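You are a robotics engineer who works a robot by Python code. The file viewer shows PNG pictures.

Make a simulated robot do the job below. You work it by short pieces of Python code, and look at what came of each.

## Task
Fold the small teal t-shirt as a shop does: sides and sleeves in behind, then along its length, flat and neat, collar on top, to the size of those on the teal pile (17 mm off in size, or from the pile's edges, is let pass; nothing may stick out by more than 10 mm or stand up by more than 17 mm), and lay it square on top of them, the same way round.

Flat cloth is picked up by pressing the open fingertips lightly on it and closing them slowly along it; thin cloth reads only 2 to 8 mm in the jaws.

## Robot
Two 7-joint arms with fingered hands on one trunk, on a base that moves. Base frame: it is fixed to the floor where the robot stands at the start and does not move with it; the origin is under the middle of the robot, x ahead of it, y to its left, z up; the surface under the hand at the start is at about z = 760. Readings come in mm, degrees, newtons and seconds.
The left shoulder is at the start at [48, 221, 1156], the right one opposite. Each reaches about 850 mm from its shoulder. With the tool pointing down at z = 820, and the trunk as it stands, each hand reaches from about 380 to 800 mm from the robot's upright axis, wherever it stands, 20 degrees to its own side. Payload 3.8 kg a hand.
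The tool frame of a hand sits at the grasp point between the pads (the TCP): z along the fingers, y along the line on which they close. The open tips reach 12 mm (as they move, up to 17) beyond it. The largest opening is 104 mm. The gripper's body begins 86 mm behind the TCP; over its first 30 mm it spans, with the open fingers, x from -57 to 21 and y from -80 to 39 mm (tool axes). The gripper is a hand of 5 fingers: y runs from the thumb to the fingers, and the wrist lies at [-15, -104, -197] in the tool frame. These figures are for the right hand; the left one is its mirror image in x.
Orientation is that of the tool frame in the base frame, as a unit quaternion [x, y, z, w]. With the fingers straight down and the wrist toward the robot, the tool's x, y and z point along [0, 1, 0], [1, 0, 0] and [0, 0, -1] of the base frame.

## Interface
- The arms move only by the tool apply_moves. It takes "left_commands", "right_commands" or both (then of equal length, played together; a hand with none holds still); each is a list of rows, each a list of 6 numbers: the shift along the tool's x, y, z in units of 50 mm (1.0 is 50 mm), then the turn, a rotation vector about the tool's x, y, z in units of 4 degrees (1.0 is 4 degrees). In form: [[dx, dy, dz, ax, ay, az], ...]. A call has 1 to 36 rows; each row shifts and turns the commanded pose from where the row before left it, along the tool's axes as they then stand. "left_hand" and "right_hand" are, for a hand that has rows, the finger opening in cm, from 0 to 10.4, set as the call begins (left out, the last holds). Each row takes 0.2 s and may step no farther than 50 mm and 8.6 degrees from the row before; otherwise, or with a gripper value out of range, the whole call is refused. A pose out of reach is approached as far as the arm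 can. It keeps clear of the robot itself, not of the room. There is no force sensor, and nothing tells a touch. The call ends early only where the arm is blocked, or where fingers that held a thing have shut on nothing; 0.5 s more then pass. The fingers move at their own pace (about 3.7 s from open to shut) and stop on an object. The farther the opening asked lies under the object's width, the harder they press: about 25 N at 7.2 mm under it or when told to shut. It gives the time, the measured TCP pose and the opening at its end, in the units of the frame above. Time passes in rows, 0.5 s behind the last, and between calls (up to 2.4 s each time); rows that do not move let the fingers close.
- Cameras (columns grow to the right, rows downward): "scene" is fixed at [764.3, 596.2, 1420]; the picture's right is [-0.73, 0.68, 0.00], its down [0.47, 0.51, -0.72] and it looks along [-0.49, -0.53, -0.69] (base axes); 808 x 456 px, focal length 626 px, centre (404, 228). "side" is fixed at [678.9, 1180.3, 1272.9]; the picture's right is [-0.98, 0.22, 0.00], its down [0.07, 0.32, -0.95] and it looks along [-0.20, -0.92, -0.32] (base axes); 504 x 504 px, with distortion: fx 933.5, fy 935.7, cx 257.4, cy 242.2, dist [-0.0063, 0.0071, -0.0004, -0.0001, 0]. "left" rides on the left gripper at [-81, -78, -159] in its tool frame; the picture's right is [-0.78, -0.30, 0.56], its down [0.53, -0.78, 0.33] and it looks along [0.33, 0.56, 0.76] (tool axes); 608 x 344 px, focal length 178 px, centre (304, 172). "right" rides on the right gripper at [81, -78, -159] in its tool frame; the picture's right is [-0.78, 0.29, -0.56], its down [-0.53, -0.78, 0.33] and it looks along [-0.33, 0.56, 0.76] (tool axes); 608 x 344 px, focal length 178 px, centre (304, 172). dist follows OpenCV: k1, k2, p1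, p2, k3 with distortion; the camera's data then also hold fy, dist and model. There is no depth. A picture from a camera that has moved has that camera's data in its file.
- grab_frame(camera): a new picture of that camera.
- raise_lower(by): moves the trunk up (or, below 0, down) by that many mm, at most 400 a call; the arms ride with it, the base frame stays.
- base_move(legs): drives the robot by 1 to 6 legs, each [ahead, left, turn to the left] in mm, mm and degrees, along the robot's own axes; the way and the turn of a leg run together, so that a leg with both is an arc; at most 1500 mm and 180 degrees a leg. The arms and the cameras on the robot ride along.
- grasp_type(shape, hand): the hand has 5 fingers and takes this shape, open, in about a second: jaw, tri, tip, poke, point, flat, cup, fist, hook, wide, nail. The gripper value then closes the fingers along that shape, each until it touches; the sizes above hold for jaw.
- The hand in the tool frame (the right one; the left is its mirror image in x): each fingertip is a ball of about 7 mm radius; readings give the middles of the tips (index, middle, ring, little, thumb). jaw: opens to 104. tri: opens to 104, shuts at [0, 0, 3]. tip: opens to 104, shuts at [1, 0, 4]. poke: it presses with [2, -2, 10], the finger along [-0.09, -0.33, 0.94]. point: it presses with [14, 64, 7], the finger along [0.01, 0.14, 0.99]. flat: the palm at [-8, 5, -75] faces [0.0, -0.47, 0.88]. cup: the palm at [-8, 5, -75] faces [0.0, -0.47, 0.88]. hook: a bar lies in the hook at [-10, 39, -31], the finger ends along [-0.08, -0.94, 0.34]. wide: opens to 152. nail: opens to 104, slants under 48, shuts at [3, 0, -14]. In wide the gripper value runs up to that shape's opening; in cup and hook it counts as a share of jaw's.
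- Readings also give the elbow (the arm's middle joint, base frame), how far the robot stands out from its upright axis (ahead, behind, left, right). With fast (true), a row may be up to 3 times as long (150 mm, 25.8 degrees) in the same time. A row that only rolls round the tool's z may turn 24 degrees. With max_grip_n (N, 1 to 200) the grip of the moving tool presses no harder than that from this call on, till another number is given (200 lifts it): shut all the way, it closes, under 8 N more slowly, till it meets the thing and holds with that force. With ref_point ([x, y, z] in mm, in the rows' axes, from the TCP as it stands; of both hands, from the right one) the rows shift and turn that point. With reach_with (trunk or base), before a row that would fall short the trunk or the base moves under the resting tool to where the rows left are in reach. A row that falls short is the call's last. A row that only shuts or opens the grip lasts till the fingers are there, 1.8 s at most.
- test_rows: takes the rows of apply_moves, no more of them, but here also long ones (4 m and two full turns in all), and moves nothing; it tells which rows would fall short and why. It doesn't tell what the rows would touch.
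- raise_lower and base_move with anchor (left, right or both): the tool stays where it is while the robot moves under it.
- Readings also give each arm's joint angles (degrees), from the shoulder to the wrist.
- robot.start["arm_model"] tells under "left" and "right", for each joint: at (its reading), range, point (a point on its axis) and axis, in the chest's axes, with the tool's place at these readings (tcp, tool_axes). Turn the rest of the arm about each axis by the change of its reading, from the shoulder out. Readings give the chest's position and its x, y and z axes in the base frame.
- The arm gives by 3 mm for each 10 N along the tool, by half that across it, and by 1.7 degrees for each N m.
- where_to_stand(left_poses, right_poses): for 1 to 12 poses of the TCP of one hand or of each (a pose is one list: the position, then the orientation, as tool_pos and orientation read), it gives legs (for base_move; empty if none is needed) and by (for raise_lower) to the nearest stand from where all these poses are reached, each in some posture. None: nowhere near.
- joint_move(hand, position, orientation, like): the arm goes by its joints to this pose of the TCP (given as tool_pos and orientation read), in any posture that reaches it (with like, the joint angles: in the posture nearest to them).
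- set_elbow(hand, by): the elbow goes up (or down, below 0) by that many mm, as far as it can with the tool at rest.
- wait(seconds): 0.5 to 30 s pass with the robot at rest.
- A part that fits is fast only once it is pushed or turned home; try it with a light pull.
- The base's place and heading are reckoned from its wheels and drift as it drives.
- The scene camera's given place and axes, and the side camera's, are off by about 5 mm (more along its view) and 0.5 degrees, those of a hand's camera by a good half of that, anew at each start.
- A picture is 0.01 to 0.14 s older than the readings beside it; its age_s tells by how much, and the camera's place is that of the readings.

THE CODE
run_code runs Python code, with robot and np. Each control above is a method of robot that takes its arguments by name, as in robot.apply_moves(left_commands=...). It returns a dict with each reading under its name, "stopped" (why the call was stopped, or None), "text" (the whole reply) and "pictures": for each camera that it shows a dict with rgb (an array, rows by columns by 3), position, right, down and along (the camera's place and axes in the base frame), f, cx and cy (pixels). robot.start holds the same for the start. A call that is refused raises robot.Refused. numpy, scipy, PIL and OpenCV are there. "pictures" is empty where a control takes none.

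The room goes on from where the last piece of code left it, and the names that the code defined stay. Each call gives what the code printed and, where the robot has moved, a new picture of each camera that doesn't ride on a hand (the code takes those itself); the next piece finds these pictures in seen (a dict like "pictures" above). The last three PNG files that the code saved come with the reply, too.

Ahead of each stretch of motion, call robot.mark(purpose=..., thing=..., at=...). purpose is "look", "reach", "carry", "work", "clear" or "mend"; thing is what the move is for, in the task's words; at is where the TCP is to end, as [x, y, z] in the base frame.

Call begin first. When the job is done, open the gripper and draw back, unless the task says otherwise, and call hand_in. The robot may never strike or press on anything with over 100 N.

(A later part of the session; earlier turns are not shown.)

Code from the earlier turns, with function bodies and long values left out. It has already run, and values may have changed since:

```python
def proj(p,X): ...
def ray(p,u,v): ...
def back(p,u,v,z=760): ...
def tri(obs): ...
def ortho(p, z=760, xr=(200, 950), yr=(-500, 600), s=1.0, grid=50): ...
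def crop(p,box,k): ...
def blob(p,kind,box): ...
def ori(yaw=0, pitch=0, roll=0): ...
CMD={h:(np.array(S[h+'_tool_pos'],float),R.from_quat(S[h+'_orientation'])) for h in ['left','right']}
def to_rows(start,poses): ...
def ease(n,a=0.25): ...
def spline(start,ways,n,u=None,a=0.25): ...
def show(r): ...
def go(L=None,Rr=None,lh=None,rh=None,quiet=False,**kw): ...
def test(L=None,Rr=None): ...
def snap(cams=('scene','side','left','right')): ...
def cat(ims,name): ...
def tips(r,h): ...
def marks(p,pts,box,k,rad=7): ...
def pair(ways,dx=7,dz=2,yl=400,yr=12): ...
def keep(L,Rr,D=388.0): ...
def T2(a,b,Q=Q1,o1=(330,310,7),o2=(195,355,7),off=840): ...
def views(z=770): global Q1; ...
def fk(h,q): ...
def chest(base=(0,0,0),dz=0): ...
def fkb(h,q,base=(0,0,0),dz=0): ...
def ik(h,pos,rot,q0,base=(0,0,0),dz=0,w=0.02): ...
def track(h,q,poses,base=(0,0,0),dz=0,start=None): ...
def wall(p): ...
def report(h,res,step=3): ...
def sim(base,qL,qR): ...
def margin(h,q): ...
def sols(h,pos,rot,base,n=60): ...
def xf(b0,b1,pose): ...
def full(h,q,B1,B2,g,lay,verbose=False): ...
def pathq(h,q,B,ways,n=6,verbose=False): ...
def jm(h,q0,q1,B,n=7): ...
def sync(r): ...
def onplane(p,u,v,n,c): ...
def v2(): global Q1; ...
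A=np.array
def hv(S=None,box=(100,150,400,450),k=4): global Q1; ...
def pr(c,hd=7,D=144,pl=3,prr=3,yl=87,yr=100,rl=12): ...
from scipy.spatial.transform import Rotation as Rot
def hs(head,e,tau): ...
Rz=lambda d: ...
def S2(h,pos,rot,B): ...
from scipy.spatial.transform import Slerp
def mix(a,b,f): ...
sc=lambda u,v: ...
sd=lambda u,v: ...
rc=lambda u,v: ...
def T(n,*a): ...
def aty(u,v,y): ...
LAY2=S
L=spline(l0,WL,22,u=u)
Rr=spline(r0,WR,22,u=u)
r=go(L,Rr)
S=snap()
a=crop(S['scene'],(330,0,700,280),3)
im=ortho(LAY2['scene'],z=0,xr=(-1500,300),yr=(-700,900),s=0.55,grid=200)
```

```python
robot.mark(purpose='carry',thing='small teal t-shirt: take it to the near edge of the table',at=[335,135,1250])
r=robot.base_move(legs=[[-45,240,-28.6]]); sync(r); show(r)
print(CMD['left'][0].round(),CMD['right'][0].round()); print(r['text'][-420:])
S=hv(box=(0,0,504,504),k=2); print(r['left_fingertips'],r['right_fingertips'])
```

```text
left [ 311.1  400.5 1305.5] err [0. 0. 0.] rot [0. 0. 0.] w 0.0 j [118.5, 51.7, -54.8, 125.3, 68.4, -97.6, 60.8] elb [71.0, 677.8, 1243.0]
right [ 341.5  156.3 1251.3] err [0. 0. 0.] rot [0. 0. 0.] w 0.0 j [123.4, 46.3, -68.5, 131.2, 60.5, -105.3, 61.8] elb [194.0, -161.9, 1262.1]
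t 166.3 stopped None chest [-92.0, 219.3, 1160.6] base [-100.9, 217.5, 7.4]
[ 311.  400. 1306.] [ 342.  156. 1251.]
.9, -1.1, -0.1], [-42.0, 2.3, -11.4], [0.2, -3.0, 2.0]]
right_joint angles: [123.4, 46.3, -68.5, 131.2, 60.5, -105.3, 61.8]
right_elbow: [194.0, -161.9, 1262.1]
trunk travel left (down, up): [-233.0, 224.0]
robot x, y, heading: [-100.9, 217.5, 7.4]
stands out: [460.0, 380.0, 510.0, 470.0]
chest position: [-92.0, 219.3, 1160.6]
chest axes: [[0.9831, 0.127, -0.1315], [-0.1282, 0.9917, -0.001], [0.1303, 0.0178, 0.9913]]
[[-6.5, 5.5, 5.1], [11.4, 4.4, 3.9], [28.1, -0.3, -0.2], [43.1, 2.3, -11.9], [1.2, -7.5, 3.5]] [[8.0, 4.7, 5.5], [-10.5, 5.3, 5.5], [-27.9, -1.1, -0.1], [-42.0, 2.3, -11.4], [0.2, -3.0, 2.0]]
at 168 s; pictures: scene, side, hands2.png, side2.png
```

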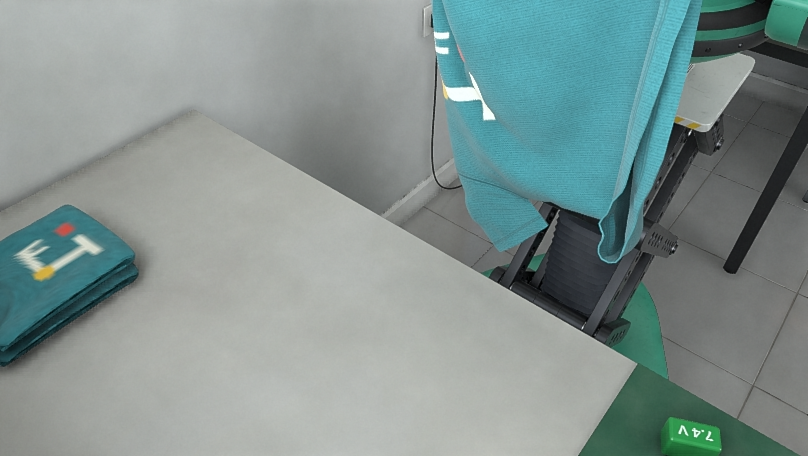

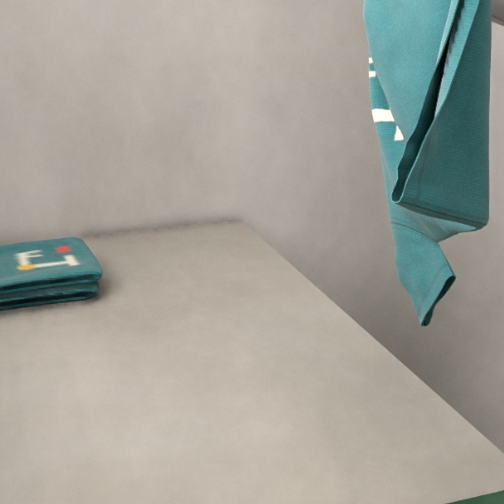

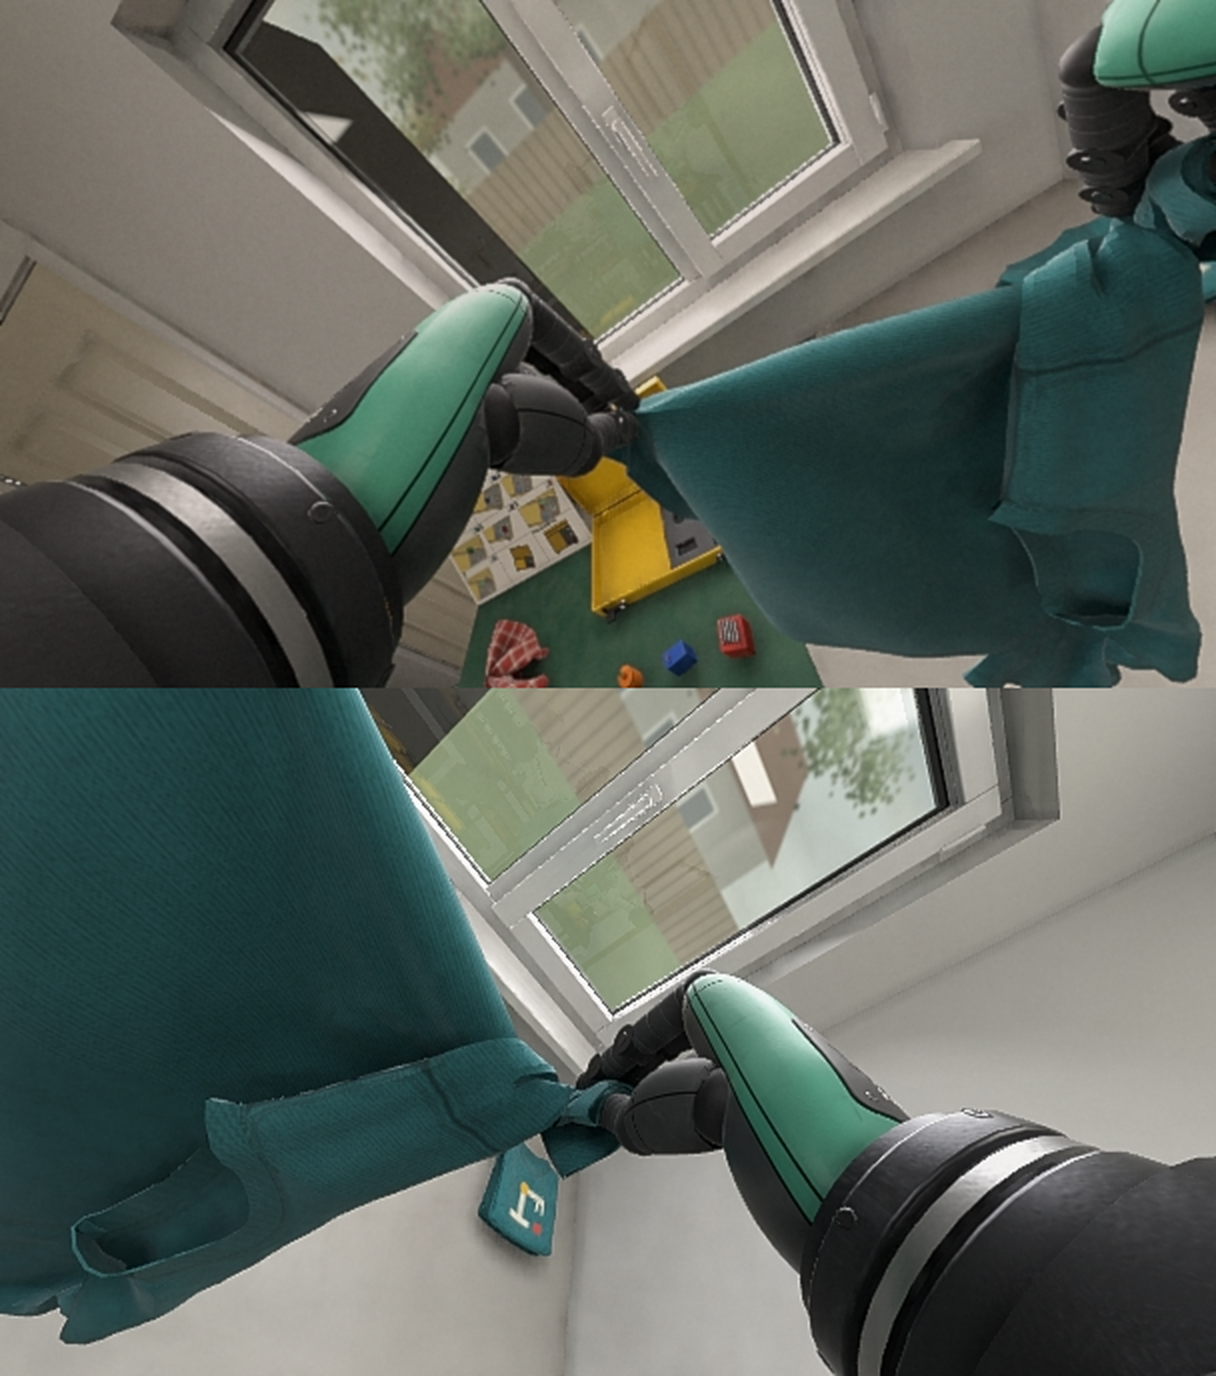

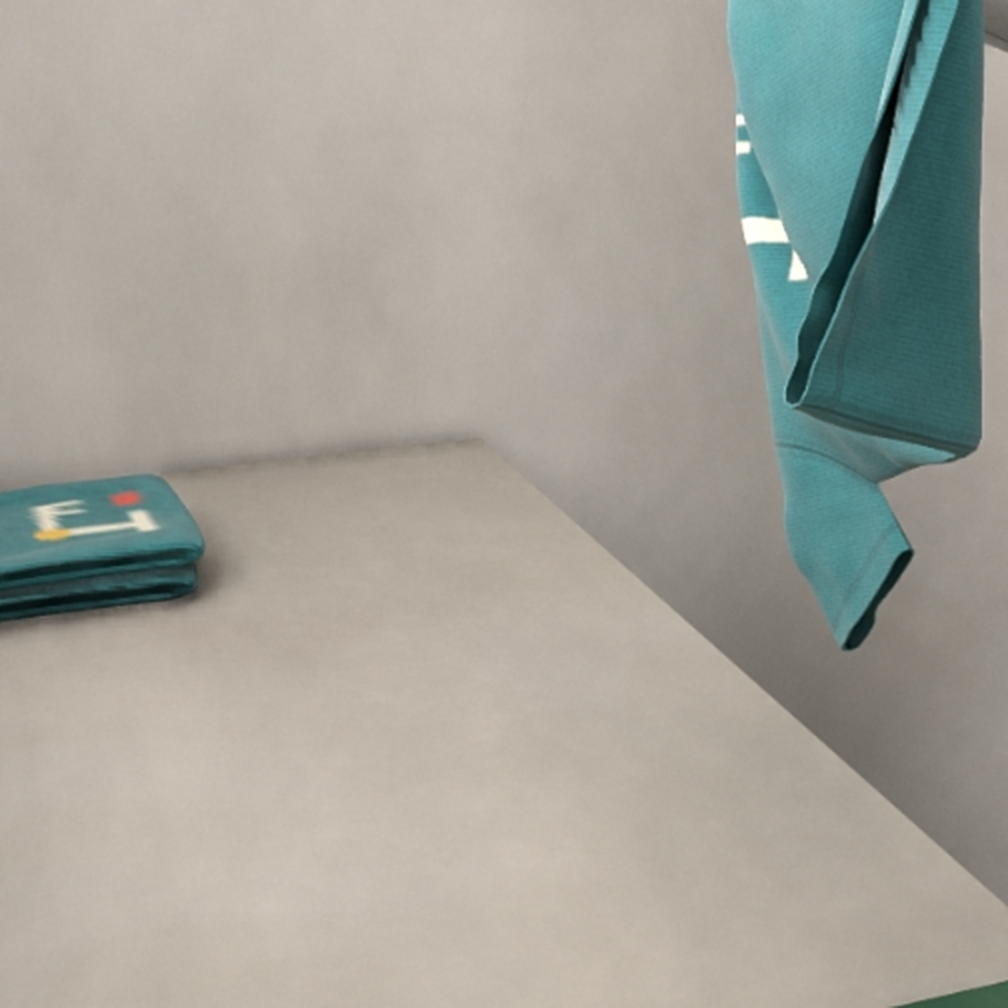

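```python
qL=A(r['left_joint angles']); qR=A(r['right_joint angles'])
o=fkb('right',qR,(-100.9,217.5,7.4)); print(len(o)); print([np.round(x,2) if not isinstance(x,Rot) else x.as_matrix().round(2) for x in o[:2]]); print(CMD['right'][0],CMD['right'][1].as_matrix().round(2))
print(np.round(o[2]))
```

```text
3
[array([ 340.54,  155.53, 1252.56]), array([[-0.13,  0.84,  0.53],
       [ 0.95,  0.25, -0.16],
       [-0.27,  0.48, -0.83]])]
[ 341.5  156.3 1251.3] [[-0.13  0.84  0.53]
 [ 0.95  0.26 -0.17]
 [-0.27  0.48 -0.83]]
[[ -34.   73. 1156.]
 [ -25.    4. 1156.]
 [  37.  -51. 1183.]
 [ 193. -161. 1263.]
 [ 195.  -63. 1310.]
 [ 151.  147. 1370.]
 [ 202.  148. 1350.]]
at 168 s; pictures: none, as the robot has not moved
```

```python
from scipy.optimize import least_squares
B3=(-100.9,217.5,7.4)
def wristpath(qs,qe_w,p0,p1,n,elb):
    out=[];q=qs.copy()
    for i in range(1,n+1):
        f=i/n; w=qs[4:]+(A(qe_w)-qs[4:])*f; p=p0+(p1-p0)*(3*f*f-2*f**3)
        def res(x):
            o=fkb('right',np.r_[x,w],B3)
            return np.r_[(o[0]-p),0.15*(x-q[:4]),0.02*(o[2][3][2]-elb(f))]
        x=least_squares(res,q[:4],bounds=([-60,-18,-142,8],[165,142,142,140])).x
        q=np.r_[x,w]; o=fkb('right',q,B3); out.append((q.copy(),o[0],Rot.from_matrix(o[1]),o[2]))
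    return out
off=CMD['right'][0]-fkb('right',qR,B3)[0]
WP=wristpath(qR,[-118,100,-112],CMD['right'][0]-off,A([365,165,1265.]),40,lambda f:1262+70*np.sin(np.pi*f))
for q,p,R_,pts in WP[1::3]+WP[-1:]:
    ax=(p-pts[5]); ax/=np.linalg.norm(ax)
    print(q.round(0),p.round(0),'elb',pts[3].round(0),'wr',pts[5].round(0),'axis hd %.0f el %.0f'%(np.degrees(np.arctan2(ax[1],ax[0])),np.degrees(np.arcsin(ax[2]))),'tz',R_.as_matrix()[:,2].round(2))
ang=[np.degrees((a[2].inv()*b[2]).magnitude()) for a,b in zip(WP,WP[1:])]; print(np.round(ang,1),sum(ang))
print(WP[-1][2].as_matrix().round(2))
```

```text
[123.  53. -71. 140.  52. -95.  53.] [ 342.  156. 1253.] elb [ 175. -188. 1250.] wr [ 135.  128. 1334.] axis hd 8 el -21 tz [ 0.71 -0.16 -0.69]
[123.  57. -79. 140.  38. -80.  40.] [ 377.  171. 1263.] elb [ 167. -200. 1241.] wr [ 164.  122. 1308.] axis hd 13 el -12 tz [ 0.86 -0.16 -0.49]
[125.  60. -89. 140.  25. -64.  27.] [ 402.  181. 1269.] elb [ 155. -213. 1236.] wr [ 189.  111. 1280.] axis hd 18 el -3 tz [ 0.96 -0.14 -0.23]
[ 129.   65. -100.  140.   11.  -49.   14.] [ 413.  185. 1273.] elb [ 137. -229. 1231.] wr [ 210.   92. 1254.] axis hd 25 el 5 tz [ 1.   -0.06  0.06]
[ 134.   70. -110.  140.   -2.  -33.    1.] [ 410.  184. 1273.] elb [ 114. -246. 1222.] wr [ 226.   64. 1234.] axis hd 33 el 10 tz [0.94 0.09 0.32]
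[ 140.   77. -119.  140.  -15.  -18.  -12.] [ 396.  178. 1270.] elb [  86. -263. 1206.] wr [ 235.   31. 1220.] axis hd 43 el 13 tz [0.8  0.29 0.53]
[ 143.   85. -124.  140.  -29.   -3.  -25.] [ 372.  168. 1264.] elb [  57. -276. 1180.] wr [ 238.   -3. 1213.] axis hd 52 el 13 tz [0.59 0.5  0.63]
[ 145.   90. -123.  138.  -42.   13.  -38.] [ 356.  161. 1260.] elb [  41. -281. 1165.] wr [ 245.  -30. 1226.] axis hd 60 el 9 tz [0.34 0.73 0.59]
[ 150.   86. -120.  131.  -56.   28.  -51.] [ 358.  162. 1262.] elb [  52. -277. 1184.] wr [ 260.  -39. 1274.] axis hd 64 el -3 tz [0.12 0.94 0.31]
[ 157.   78. -118.  126.  -69.   44.  -64.] [ 360.  163. 1263.] elb [  67. -266. 1224.] wr [ 255.  -20. 1336.] axis hd 60 el -19 tz [ 0.04  0.98 -0.18]
[ 162.   66. -114.  124.  -82.   59.  -77.] [ 362.  164. 1264.] elb [  81. -239. 1281.] wr [ 228.   35. 1388.] axis hd 44 el -34 tz [ 0.15  0.73 -0.66]
[ 159.   54. -106.  124.  -96.   74.  -90.] [ 364.  165. 1264.] elb [ 102. -201. 1323.] wr [ 197.  104. 1401.] axis hd 20 el -38 tz [ 0.35  0.3  -0.89]
[ 151.   45.  -98.  125. -109.   90. -103.] [ 365.  165. 1265.] elb [ 134. -163. 1337.] wr [ 175.  161. 1383.] axis hd 1 el -32 tz [ 0.51 -0.11 -0.85]
[ 145.   40.  -93.  125. -118.  100. -112.] [ 365.  165. 1265.] elb [ 161. -137. 1334.] wr [ 166.  191. 1365.] axis hd -7 el -26 tz [ 0.57 -0.31 -0.76]
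[ 8.1  6.   6.4  6.7  7.1  7.3  7.6  7.8  7.9  8.   8.1  8.1  8.1  8.1
  8.1  8.1  8.1  8.2  8.3  8.5  8.9 10.8 11.1 11.5 11.8 12.1 12.5 12.8
 13.1 13.2 13.  12.6 11.9 11.1 10.3  9.4  8.6  7.8  7.1] 364.260121706696
[[ 0.01  0.82  0.57]
 [ 0.93  0.21 -0.31]
 [-0.38  0.53 -0.76]]
at 168 s; pictures: none, as the robot has not moved
```

```python
def wristpath(qs,wf,pf,n,elb,we=0.06):
    out=[];q=qs.copy()
    for i in range(1,n+1):
        f=i/n; w=wf(f); p=pf(f)
        def res(x):
            o=fkb('right',np.r_[x,w],B3)
            return np.r_[(o[0]-p),0.15*(x-q[:4]),we*(o[2][3][2]-elb(f))]
        x=least_squares(res,np.clip(q[:4],[-59,-17,-139,9],[159,139,139,137]),bounds=([-60,-18,-140,8],[160,140,140,138])).x
        q=np.r_[x,w]; o=fkb('right',q,B3); out.append((q.copy(),o[0],Rot.from_matrix(o[1]),o[2]))
    return out
p0=CMD['right'][0]-off; p1=A([365,160,1250.]); we_=A([-112,96,-108.])
wf=lambda f: qR[4:]+(we_-qR[4:])*f
pf=lambda f: p0+(p1-p0)*f+A([105,25,-12.])*np.sin(np.pi*f**0.85)
WP=wristpath(qR,wf,pf,120,lambda f:1262+60*f+55*np.sin(np.pi*f))
for q,p,R_,pts in WP[5::9]+WP[-1:]:
    ax=(p-pts[5]); ax/=np.linalg.norm(ax)
    print(q.round(0),p.round(0),'elb',pts[3].round(0),'axis hd %.0f el %.0f'%(np.degrees(np.arctan2(ax[1],ax[0])),np.degrees(np.arcsin(ax[2]))),'tz',R_.as_matrix()[:,2].round(2))
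ang=np.r_[0,np.cumsum([np.degrees((a[2].inv()*b[2]).magnitude()) for a,b in zip(WP,WP[1:])])]; print(ang[-1])
n=int(np.ceil(ang[-1]/8.0))+1; idx=[int(np.argmin(abs(ang-ang[-1]*(i+1)/n))) for i in range(n)]
sl=Slerp(ang+np.arange(len(ang))*1e-6,Rot.concatenate([w[2] for w in WP])); PP=A([w[1] for w in WP])
ss=np.linspace(0,ang[-1],n+1)[1:]
RU=[(A([np.interp(s_,ang,PP[:,k]) for k in range(3)])+off,sl(s_)) for s_ in ss]
l0=CMD['left']
LU=[(l0[0]+A([(p[0]-CMD['right'][0][0])*0.75,(p[0]-CMD['right'][0][0])*0.1,0]),l0[1]) for p,_ in RU]
print(n,[round(np.linalg.norm(a[0]-b[0])) for a,b in zip(LU,RU)][::3])
print(np.degrees((CMD['right'][1].inv()*RU[0][1]).magnitude()))
x=track('right',qR,RU,B3); print(type(x),len(x)); print(x if len(str(x))<1500 else str(x)[:1500])
```

```text
[127.  49. -78. 133.  52. -95.  53.] [ 367.  162. 1250.] elb [ 182. -171. 1268.] axis hd 4 el -24 tz [ 0.66 -0.23 -0.71]
[137.  51. -97. 136.  39. -80.  41.] [ 397.  169. 1246.] elb [ 161. -183. 1284.] axis hd 6 el -13 tz [ 0.84 -0.31 -0.45]
[ 147.   52. -115.  138.   26.  -65.   28.] [ 421.  174. 1243.] elb [ 140. -191. 1301.] axis hd 11 el -5 tz [ 0.95 -0.28 -0.16]
[ 157.   52. -131.  137.   13.  -50.   15.] [ 438.  178. 1241.] elb [ 119. -195. 1316.] axis hd 19 el -0 tz [ 0.98 -0.15  0.12]
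[ 160.   55. -140.  134.    0.  -35.    2.] [ 450.  181. 1240.] elb [ 108. -208. 1308.] axis hd 28 el 2 tz [0.95 0.06 0.31]
[ 156.   61. -140.  131.  -13.  -20.  -10.] [ 456.  183. 1240.] elb [ 106. -228. 1278.] axis hd 38 el 4 tz [0.85 0.3  0.44]
[ 156.   65. -140.  126.  -26.   -5.  -23.] [ 456.  183. 1240.] elb [ 101. -237. 1265.] axis hd 47 el 3 tz [0.67 0.55 0.5 ]
[ 158.   65. -140.  121.  -39.   10.  -36.] [ 452.  182. 1240.] elb [  95. -239. 1267.] axis hd 54 el -4 tz [0.45 0.8  0.4 ]
[ 160.   64. -136.  116.  -52.   26.  -49.] [ 443.  179. 1241.] elb [  93. -236. 1276.] axis hd 57 el -14 tz [0.24 0.96 0.13]
[ 160.   61. -129.  114.  -65.   41.  -61.] [ 430.  176. 1242.] elb [  96. -227. 1289.] axis hd 55 el -27 tz [ 0.12  0.96 -0.26]
[ 160.   56. -121.  114.  -78.   56.  -74.] [ 414.  172. 1244.] elb [ 101. -211. 1311.] axis hd 44 el -38 tz [ 0.13  0.75 -0.65]
[ 160.   49. -114.  116.  -90.   71.  -87.] [ 397.  168. 1246.] elb [ 109. -184. 1337.] axis hd 21 el -43 tz [ 0.25  0.34 -0.9 ]
[ 151.   46. -100.  121. -103.   86. -100.] [ 378.  163. 1249.] elb [ 135. -168. 1331.] axis hd 5 el -39 tz [ 0.39  0.   -0.92]
[ 145.   44.  -93.  125. -112.   96. -108.] [ 365.  160. 1250.] elb [ 155. -154. 1325.] axis hd -3 el -33 tz [ 0.49 -0.2  -0.85]
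356.4524302242613
46 [251, 249, 247, 247, 246, 246, 246, 246, 246, 246, 247, 247, 248, 249, 250, 251]
9.474194179332633
<class 'list'> 46
[(array([122.56560409,  47.43287824, -72.31685109, 132.55477392,
        53.0034947 , -99.65069618,  54.90927069]), np.float64(0.002030707549164496), array([[ -34.22090536,   72.7826666 , 1156.2128    ],
       [ -25.33607594,    4.35708798, 1156.21965778],
       [  36.22957422,  -52.71107532, 1181.33818462],
       [ 192.30067571, -165.08395727, 1256.76899728],
       [ 198.59017095,  -64.47156473, 1298.43571161],
       [ 161.58887495,  149.44412337, 1349.30717149],
       [ 214.16972037,  152.64914554, 1333.44297149]])), (array([122.39045123,  48.2414958 , -75.12181485, 133.77285121,
        47.84277139, -96.06107083,  49.57426776]), np.float64(0.001451997359550406), array([[ -34.22090536,   72.7826666 , 1156.2128    ],
       [ -25.33605533,    4.35709065, 1156.21966136],
       [  35.58786694,  -53.63165122, 1180.78839702],
       [ 191.30536524, -168.02970523, 1253.86905954],
       [ 199.810005  ,  -65.8838079 , 1291.18409794],
       [ 166.38804899,  150.29886891, 1334.3690856 ],
       [ 219.79166787,  154.98374437, 1322.00794128]])), (array([122.24872662,  49.14693397, -77.87442319, 134.82892527,
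        43.02444772, -92.4057978 ,  44.18442143]), np.float64(0.0014690848775985284), array([[ -34.22090536,   72.7826666 , 1156.2128    ],
       [ -25.33603864,    4.35709282, 1156.2196642 ],
       [  34.82897077,  -54.65210895, 1180.22222751],
       [ 189.89508186, -171.41002582, 1250.91664683],
       [ 200.80922037,  -68.08482164, 1284.13277118],
       [ 171.386836
at 168 s; pictures: none, as the robot has not moved
```

```python
for i,(q,e,pts) in enumerate(x):
    if i%3==2 or i==len(x)-1: print(i,q.round(0),round(float(e),1),pts[3].round(0))
# re-time with equal turns from the true start
def resample(start,poses,step):
    ps=[start]+poses
    an=np.r_[0,np.cumsum([max(np.degrees((a[1].inv()*b[1]).magnitude()),1e-3) for a,b in zip(ps,ps[1:])])]
    n=int(np.ceil(an[-1]/step)); sl=Slerp(an,Rot.concatenate([p[1] for p in ps])); PP=A([p[0] for p in ps])
    return [(A([np.interp(s_,an,PP[:,k]) for k in range(3)]),sl(s_)) for s_ in np.minimum(np.linspace(0,an[-1],n+1)[1:],an[-1])]
def follow(RU): return [(l0[0]+A([(p[0]-CMD['right'][0][0])*0.75,(p[0]-CMD['right'][0][0])*0.1,0]),l0[1]) for p,_ in RU]
RF=resample(CMD['right'],RU,11.0); LF=follow(RF); print(len(RF))
t=test(LF,RF); print(t['text'][:900])
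```

```text
2 [122.  49. -78. 135.  43. -92.  44.] 0.0 [ 190. -171. 1251.]
5 [122.  53. -86. 137.  31. -80.  27.] 0.0 [ 183. -184. 1241.]
8 [122.  57. -93. 137.  21. -67.  10.] 0.0 [ 171. -200. 1232.]
11 [124.  61. -99. 137.  16. -53. -10.] 0.0 [ 156. -216. 1226.]
14 [ 127.   66. -106.  134.   13.  -34.  -30.] 0.0 [ 135. -233. 1220.]
17 [ 135.   69. -118.  129.   12.  -15.  -50.] 0.0 [ 118. -243. 1224.]
20 [ 153.   66. -137.  125.    9.   -2.  -64.] 0.0 [ 103. -240. 1258.]
23 [ 162.   62. -145.  121.  -22.    9.  -51.] 0.0 [  93. -234. 1281.]
26 [ 165.   61. -145.  117.  -38.   19.  -54.] 0.0 [  88. -229. 1293.]
29 [ 168.   58. -143.  115.  -49.   29.  -62.] 0.0 [  84. -222. 1307.]
32 [ 168.   56. -137.  114.  -61.   39.  -68.] 0.0 [  84. -216. 1317.]
35 [ 168.   53. -131.  114.  -72.   50.  -75.] 0.0 [  85. -204. 1331.]
38 [ 168.   49. -126.  115.  -81.   60.  -83.] 0.0 [  87. -187. 1349.]
41 [ 168.   44. -121.  118.  -90.   69.  -91.] 0.0 [  88. -168. 1365.]
44 [ 168.   40. -117.  123.  -99.   77. -100.] 0.0 [  88. -152. 1377.]
45 [ 168.   39. -116.  125. -102.   80. -103.] 0.0 [  89. -145. 1382.]
33
every row is in reach
left fingertips at the last pose, as now bent (base frame): [[337.0, 395.0, 1303.0], [335.0, 412.0, 1304.0], [329.0, 429.0, 1305.0], [324.0, 444.0, 1316.0], [325.0, 402.0, 1299.0]]
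right fingertips at the last pose, as now bent (base frame): [[373.0, 167.0, 1244.0], [374.0, 149.0, 1248.0], [366.0, 132.0, 1254.0], [363.0, 121.0, 1269.0], [365.0, 157.0, 1245.0]]
every row is in reach
left fingertips at the last pose, as now bent (base frame): [[337.0, 395.0, 1303.0], [335.0, 412.0, 1304.0], [329.0, 429.0, 1305.0], [324.0, 444.0, 1316.0], [325.0, 402.0, 1299.0]]
right fingertips at the last pose, as now bent (base frame): [[373.0, 167.0, 1244.0], [374.0, 149.0, 1248.0], [366.0, 132.0, 1254.0], [363.0, 121.0, 1269.0], [365.0, 157.0, 1245.0]]
at 169 s; pictures: scene, side
```

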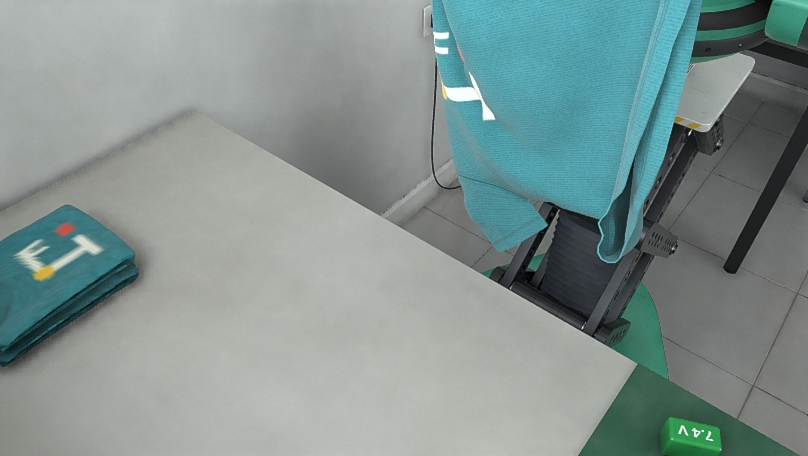

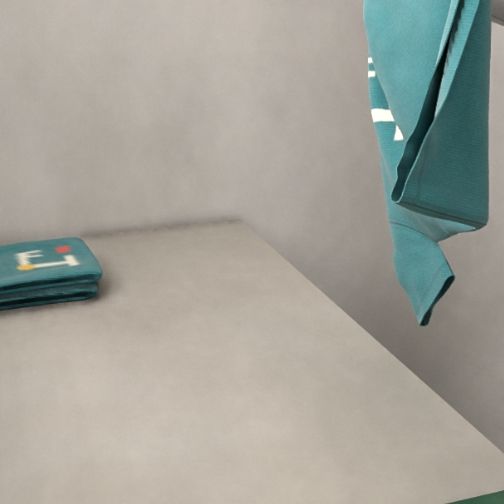

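```python
RN=resample(CMD['right'],RU,8.1); LN=follow(RN); print(len(RN))
robot.mark(purpose='mend',thing='small teal t-shirt: untwist the held sleeve so that the collar falls open',at=list(RN[-1][0].round()))
r=go(LN[:19],RN[:19])
S=hv(box=(0,0,504,504),k=2); print(r['left_fingertips'],r['right_fingertips'])
```

```text
45
left [ 398.8  410.2 1305.3] err [ 0.5 -1.9 -0.2] rot [0.1 0.1 0. ] w 0.0 j [114.0, 46.8, -59.2, 112.3, 59.8, -89.1, 53.2] elb [97.0, 663.0, 1232.8]
right [ 458.3  182.9 1237.8] err [ 0.6 -0.7 -0.4] rot [-0.1 -0.1 -0. ] w 0.0 j [139.8, 69.3, -122.5, 127.3, 19.8, -9.3, -66.2] elb [113.3, -244.9, 1230.1]
t 173.0 stopped None chest [-91.5, 217.7, 1161.6] base [-100.8, 217.2, 7.4]
[[-6.5, 5.5, 5.1], [11.4, 4.4, 3.9], [28.1, -0.3, -0.2], [43.1, 2.3, -11.9], [1.2, -7.5, 3.5]] [[8.0, 4.7, 5.5], [-10.5, 5.3, 5.5], [-27.9, -1.1, -0.1], [-42.0, 2.3, -11.4], [-1.2, -2.2, 2.3]]
at 173 s; pictures: scene, side, hands2.png, side2.png
```

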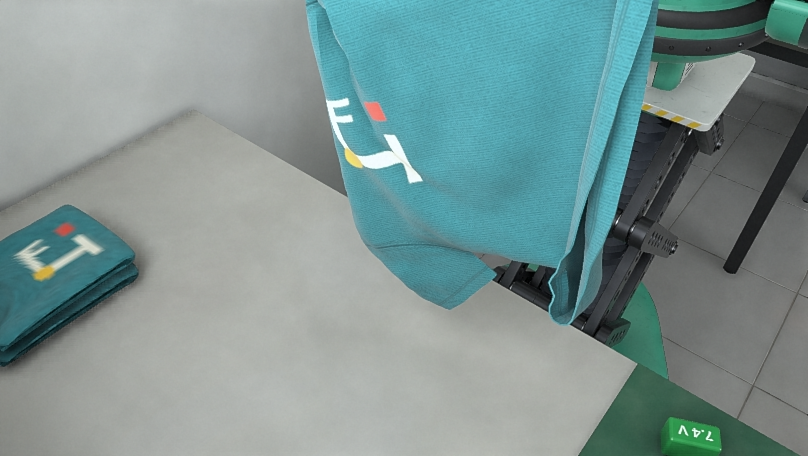

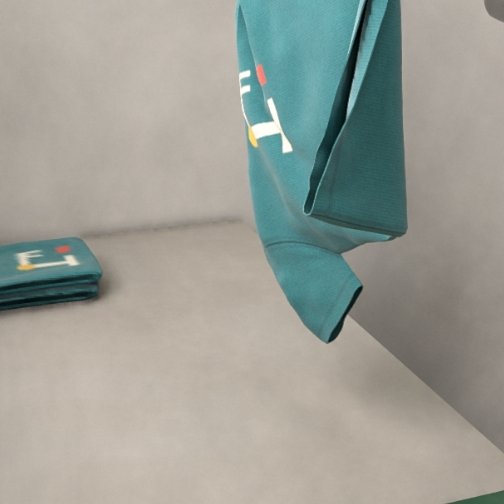

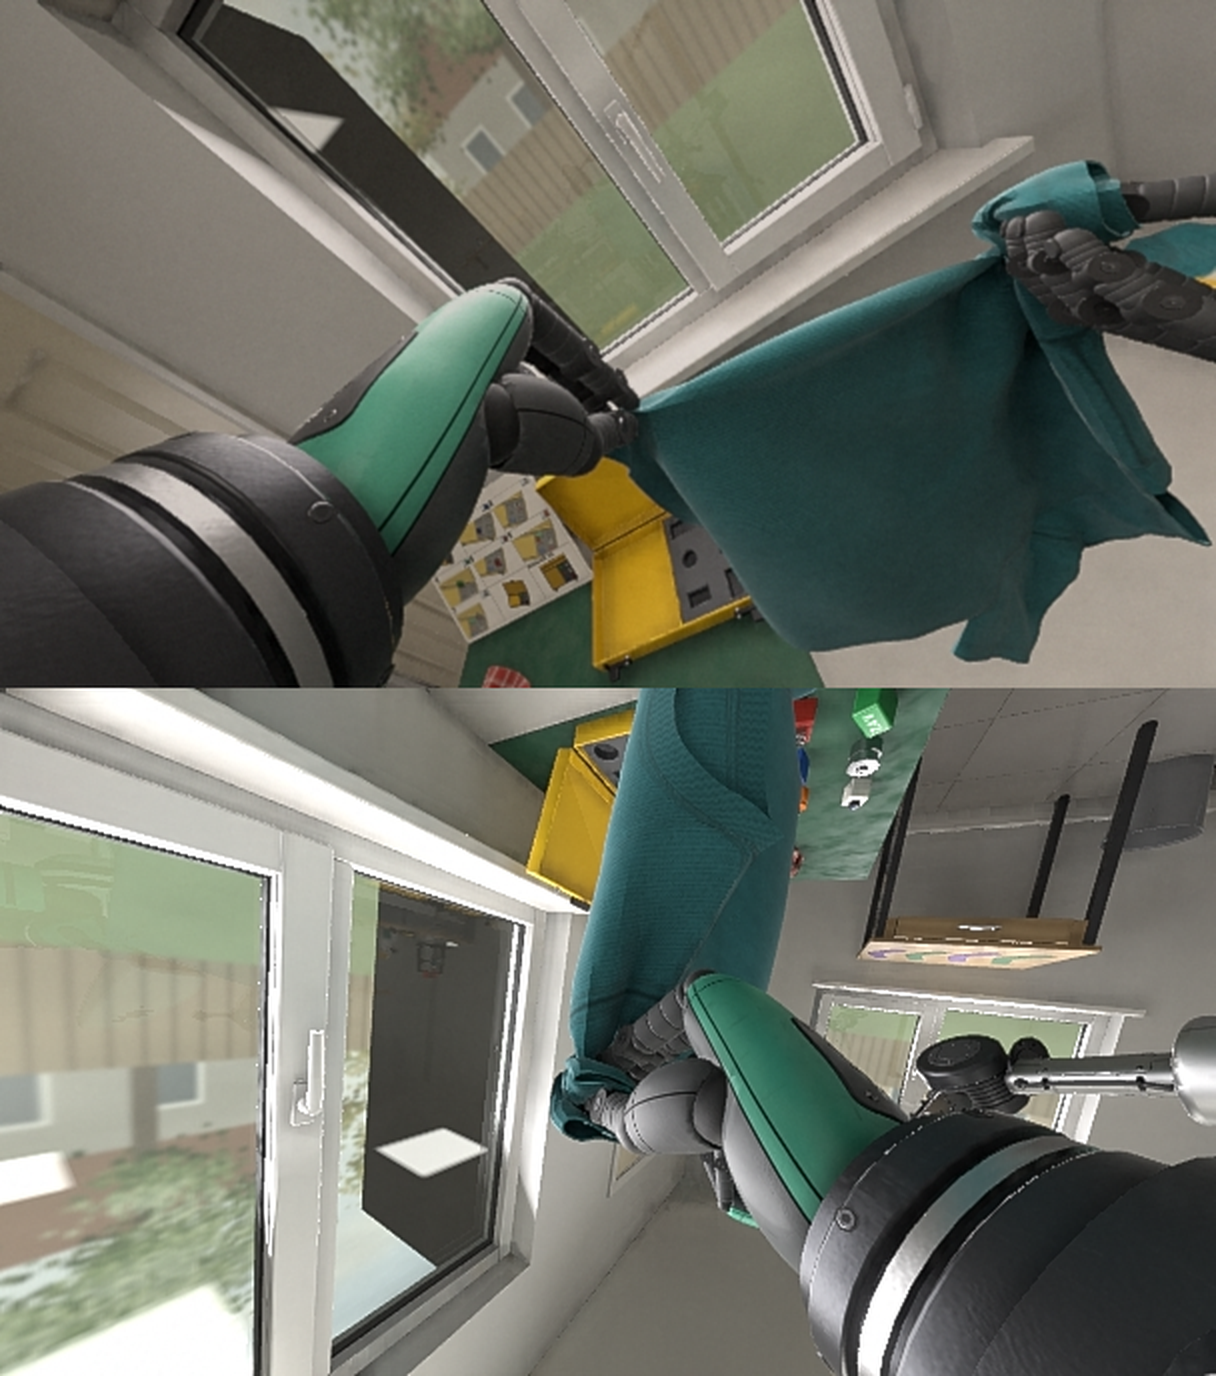

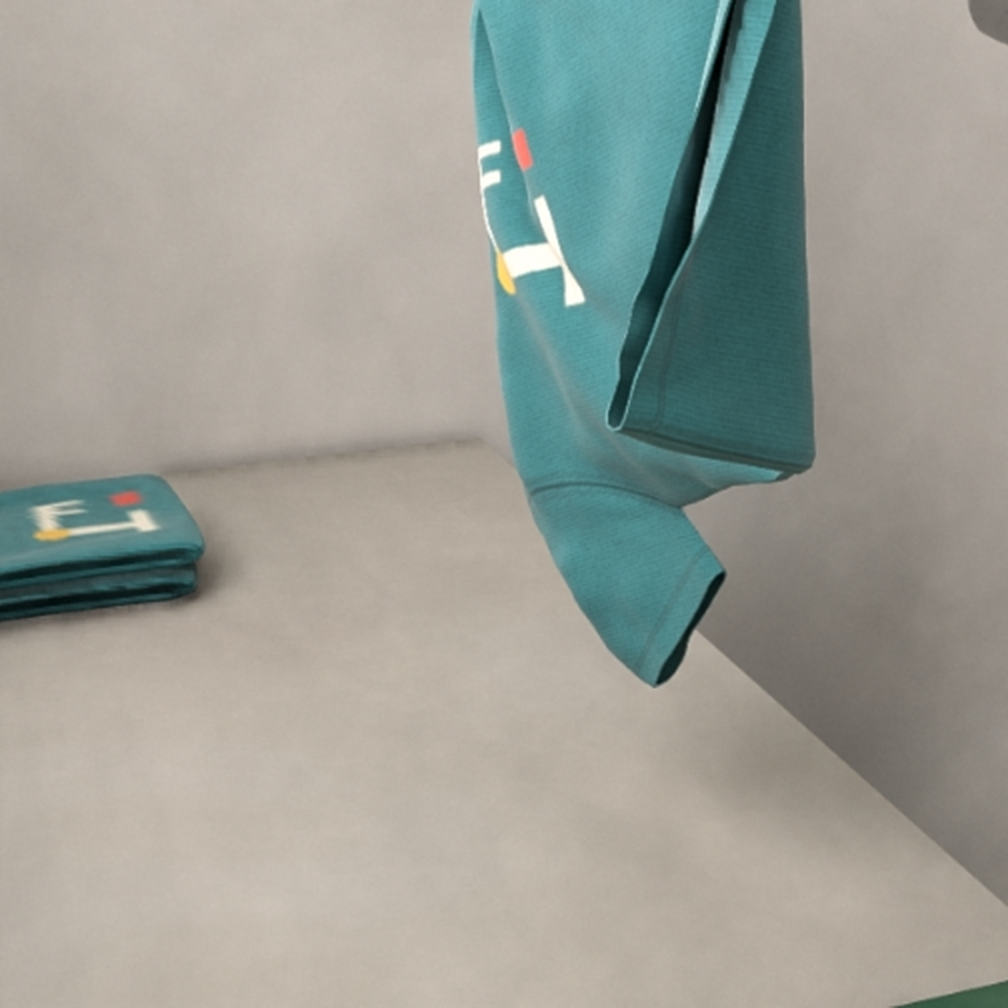

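```python
t=test(LN[19:],RN[19:]); print(t['text'][:300])
if 'every row is in reach' in t['text']:
    r=go(LN[19:],RN[19:])
    S=hv(box=(0,0,504,504),k=2); print(r['left_fingertips'],r['right_fingertips'])
```

```text
every row is in reach
left fingertips at the last pose, as now bent (base frame): [[337.0, 395.0, 1304.0], [335.0, 412.0, 1304.0], [329.0, 429.0, 1306.0], [325.0, 444.0, 1317.0], [326.0, 402.0, 1300.0]]
right fingertips at the last pose, as now bent (base frame): [[373.0, 166.0, 1244.0], [374.0, 149.0, 1249.0], [367.0, 132.0, 1254.0], [364.0, 121.0, 1270.0], [366.0, 157.0, 1246.0]]
every row is in reach
left fingertips at the last pose, as now bent (base frame): [[337.0, 395.0, 1304.0], [335.0, 412.0, 1304.0], [329.0, 429.0, 1306.0], [325.0, 444.0, 1317.0], [326.0, 402.0, 1300.0]]
right fingertips at the last pose, as now bent (base frame): [[373.0, 166.0, 1244.0], [374.0, 149
left [ 330.1  401.7 1306. ] err [ 0.7 -1.2  0.5] rot [0.1 0.1 0. ] w 0.0 j [117.4, 50.8, -55.7, 122.7, 66.3, -95.9, 59.0] elb [77.1, 675.1, 1240.0]
right [ 366.8  159.6 1248.5] err [ 0.8 -1.2 -0.2] rot [-0.1  0.2 -0.1] w 0.0 j [151.4, 42.9, -99.7, 124.8, -108.9, 92.0, -106.5] elb [140.1, -154.0, 1341.1]
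t 179.2 stopped None chest [-91.3, 217.7, 1160.1] base [-100.8, 217.2, 7.4]
[[-6.5, 5.5, 5.1], [11.4, 4.4, 3.9], [28.1, -0.3, -0.2], [43.1, 2.3, -11.9], [1.2, -7.5, 3.5]] [[8.0, 4.7, 5.5], [-9.5, 5.7, 5.8], [-27.9, -1.1, -0.1], [-42.0, 2.3, -11.4], [-1.9, -1.4, 2.2]]
at 180 s; pictures: scene, side, hands2.png, side2.png
```

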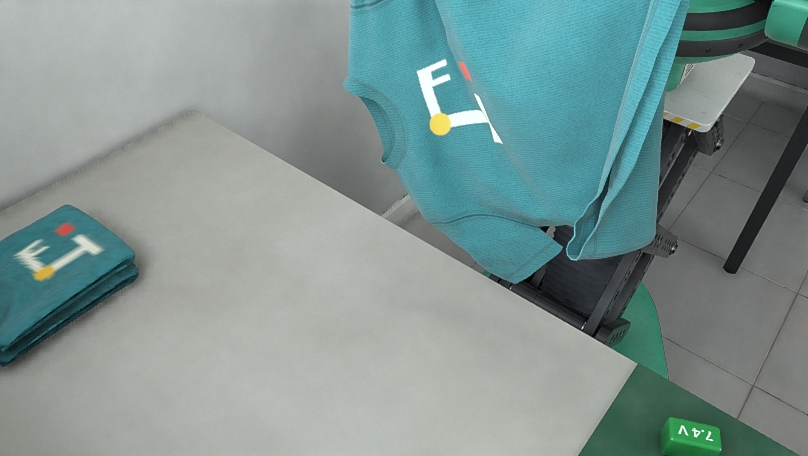

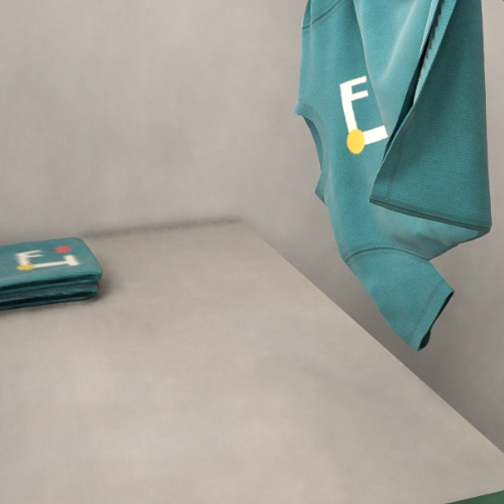

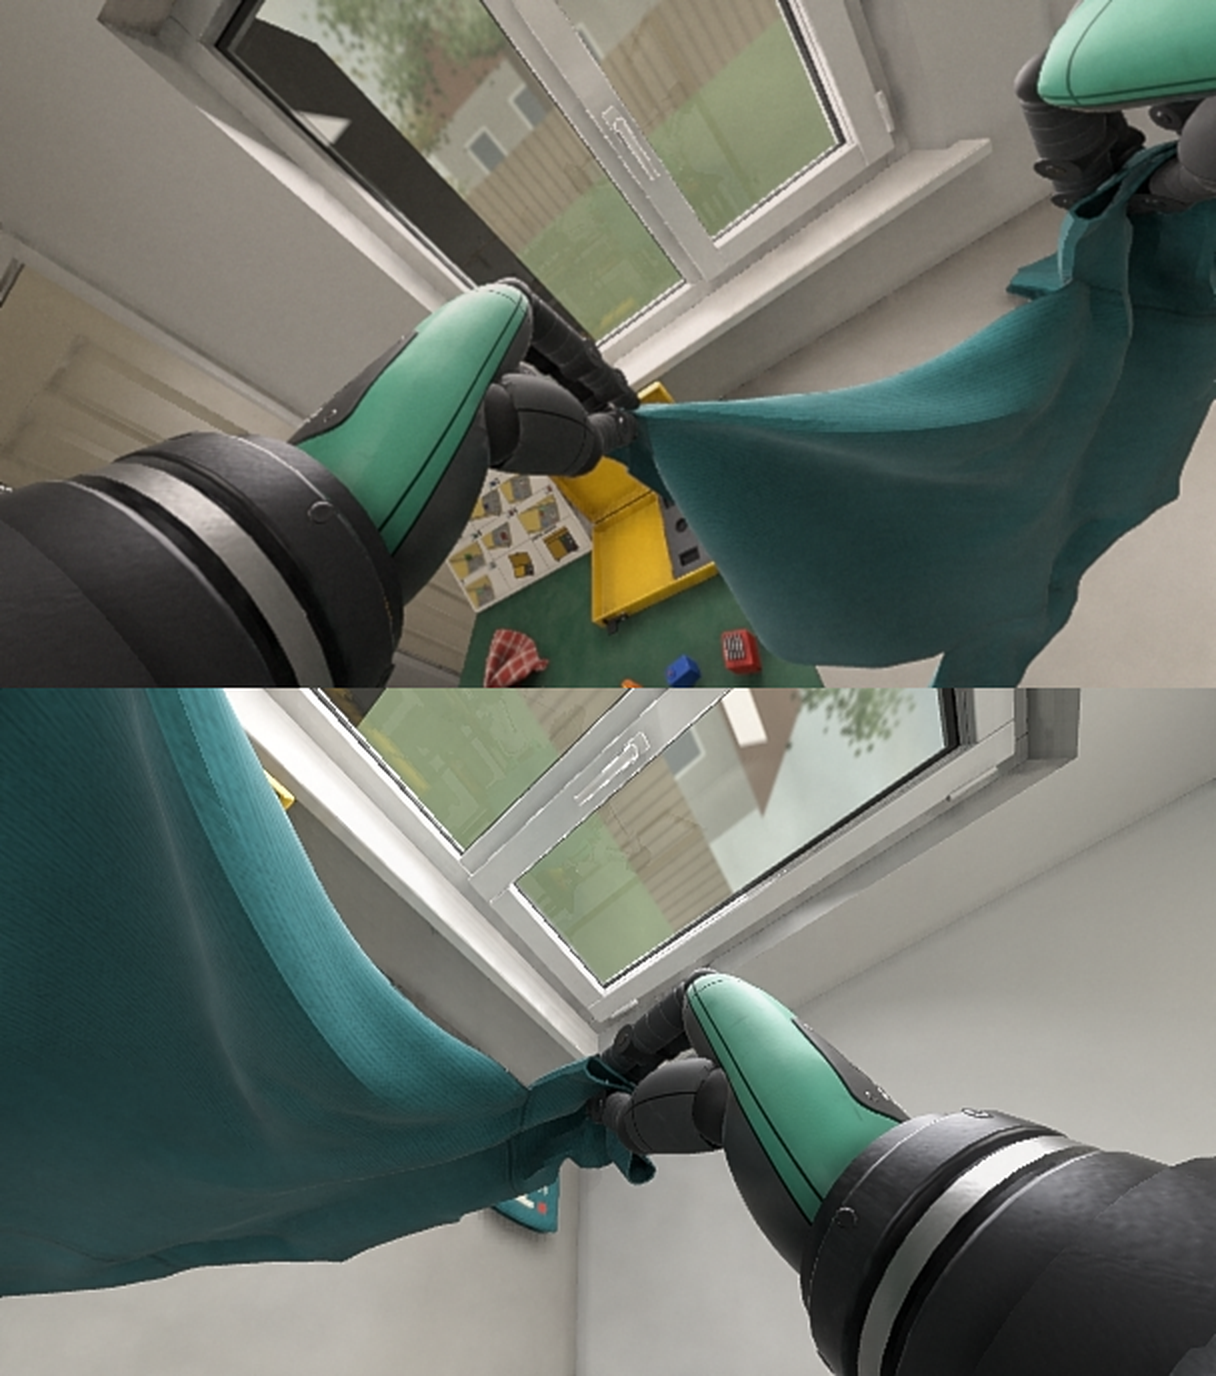

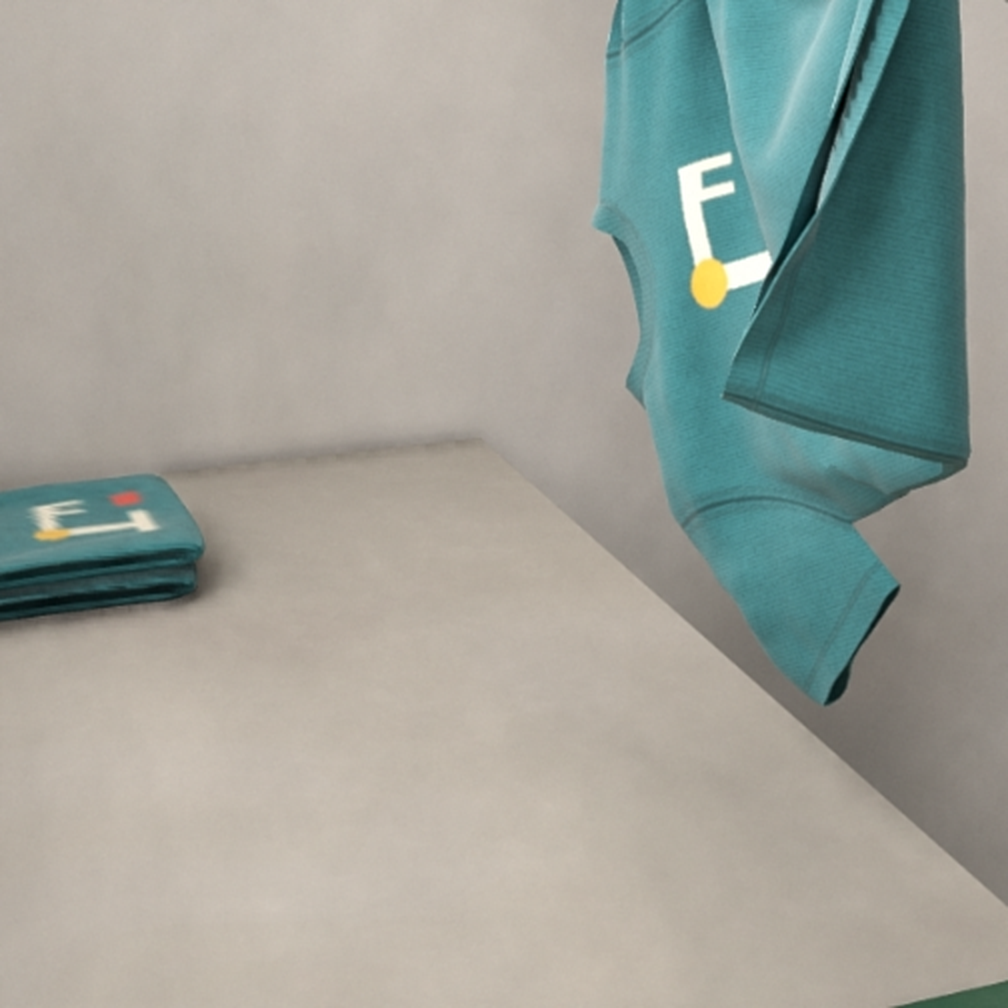

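```python
l0=CMD['left']; r0=CMD['right']
pl=(A([272,398,1185.]),ori(7,22,0)); prr=(A([305,128,1248.]),ori(7,22,-16))
L=spline(l0,[pl],11,a=0.4); Rr=spline(r0,[prr],11,a=0.4)
print([round(np.linalg.norm(a[0]-b[0])) for a,b in zip(L,Rr)])
t=test(L,Rr); print(t['text'][:500])
qL=A(r['left_joint angles']); qR=A(r['right_joint angles'])
print(pathq('right',qR,B3,[r0,prr],n=6,verbose=True)); print(pathq('left',qL,B3,[l0,pl],n=6,verbose=True))
print(T('Lsleeve tip',(S['side'],412,351),(S['scene'],515,283)))
```

```text
[251, 252, 252, 254, 257, 260, 265, 270, 275, 278, 279]
every row is in reach
left fingertips at the last pose, as now bent (base frame): [[280.0, 391.0, 1182.0], [277.0, 408.0, 1183.0], [269.0, 424.0, 1185.0], [265.0, 439.0, 1197.0], [267.0, 397.0, 1180.0]]
right fingertips at the last pose, as now bent (base frame): [[312.0, 134.0, 1243.0], [315.0, 117.0, 1248.0], [308.0, 99.0, 1255.0], [308.0, 89.0, 1271.0], [305.0, 124.0, 1246.0]]
every row is in reach
left fingertips at the last pose, as now bent (base frame): [[280.0, 391.0, 1182.0], [277.0, 408.0, 1183.0], [269.0, 424.0, 1185.0], [265.0, 439.0, 1197.0], [267.0, 397.0, 1180.0]]
right fingertips at the last pose, as now bent (base frame): [[312.0, 134.0, 1243.0], [315.0, 117.0, 1248.0], [308.0, 99.0, 1255.0], [308.0, 89.0, 1271.0], [305.0, 124.0, 1246.0]]
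   [ 155   52  -94  132  -96   95 -113] e0.0 elb [ 112 -190 1328] wr [ 132  132 1390]
(12, 0.0, 248, 1327)
   [ 112   58  -60  142   69 -101   76] e2.0 elb [  56  695 1214] wr [ 103  391 1331]
(2, 2.0, 1122, 1212)
Lsleeve tip [315. 317. 834.] [[1.0, -0.9], [-0.7, 0.9]]
[315.17875134 316.74125083 833.84366164]
at 180 s; pictures: scene, side
```

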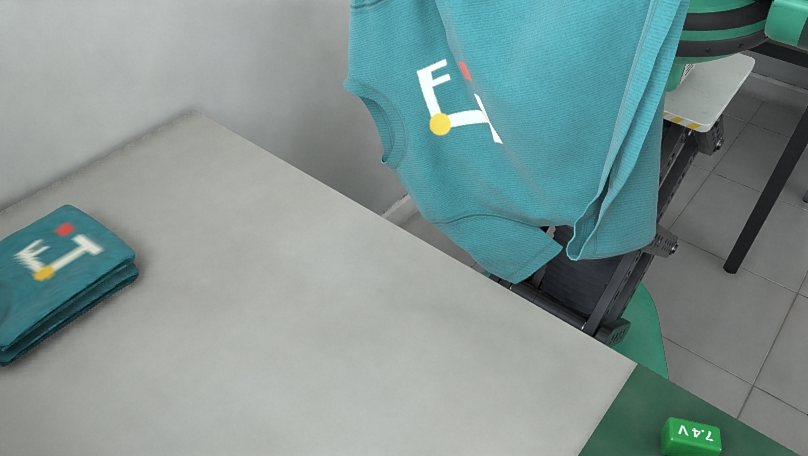

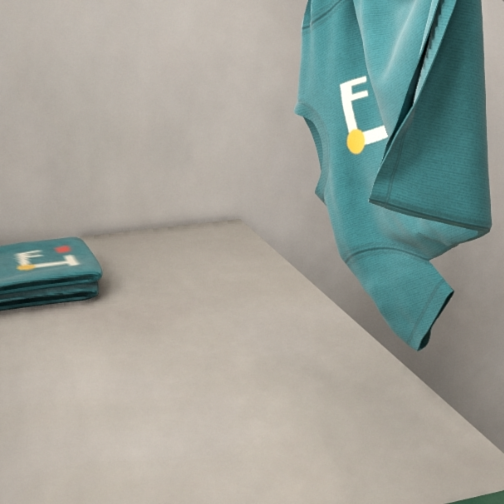

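```python
pl=(A([276,398,1178.]),ori(7,14,0)); prr=(A([309,128,1240.]),ori(7,20,-16))
L=spline(l0,[pl],11,a=0.4); Rr=spline(r0,[prr],11,a=0.4)
t=test(L,Rr); print(t['text'][:50])
if 'every row is in reach' in t['text']:
    robot.mark(purpose='carry',thing='small teal t-shirt: level it for laying down',at=[309,128,1240])
    r=go(L,Rr)
    S=hv(box=(200,0,504,400),k=3); print(r['left_fingertips'],r['right_fingertips'])
```

```text
every row is in reach
left fingertips at the last pose, as now bent (base frame): [[284.0, 391.0, 1175.0], [280.0, 408.0, 1175.0], [273.0, 424.0, 1178.0], [271.0, 439.0, 1190.0], [271.0, 397.0, 1174.0]]
right fingertips at the last pose, as now bent (base frame): [[315.0, 134.0, 1234.0], [319.0, 117.0, 1240.0], [312.0, 99.0, 1247.0], [312.0, 89.0, 1262.0], [309.0, 123.0, 1237.0]]
every row is in reach
left fingertips at the last 
left [ 276.6  397.2 1178.5] err [ 0.6 -0.8  0.5] rot [ 0.1 -0.1 -0.2] w 0.0 j [109.6, 55.3, -58.6, 136.9, 73.9, -103.3, 73.3] elb [68.0, 689.1, 1210.1]
right [ 309.5  126.9 1239.4] err [ 0.5 -1.1 -0.6] rot [0.2 0.1 0.2] w 0.0 j [153.7, 51.5, -94.0, 130.9, -96.0, 95.2, -113.7] elb [118.1, -190.0, 1324.8]
t 183.3 stopped None chest [-91.3, 217.7, 1160.8] base [-100.8, 217.2, 7.4]
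[[-6.5, 5.5, 5.1], [11.4, 4.4, 3.9], [28.1, -0.3, -0.2], [43.1, 2.3, -11.9], [1.2, -7.5, 3.5]] [[8.0, 4.7, 5.5], [-9.5, 5.7, 5.8], [-27.9, -1.1, -0.1], [-42.0, 2.3, -11.4], [-1.9, -1.4, 2.2]]
at 185 s; pictures: scene, side, hands2.png, side2.png
```

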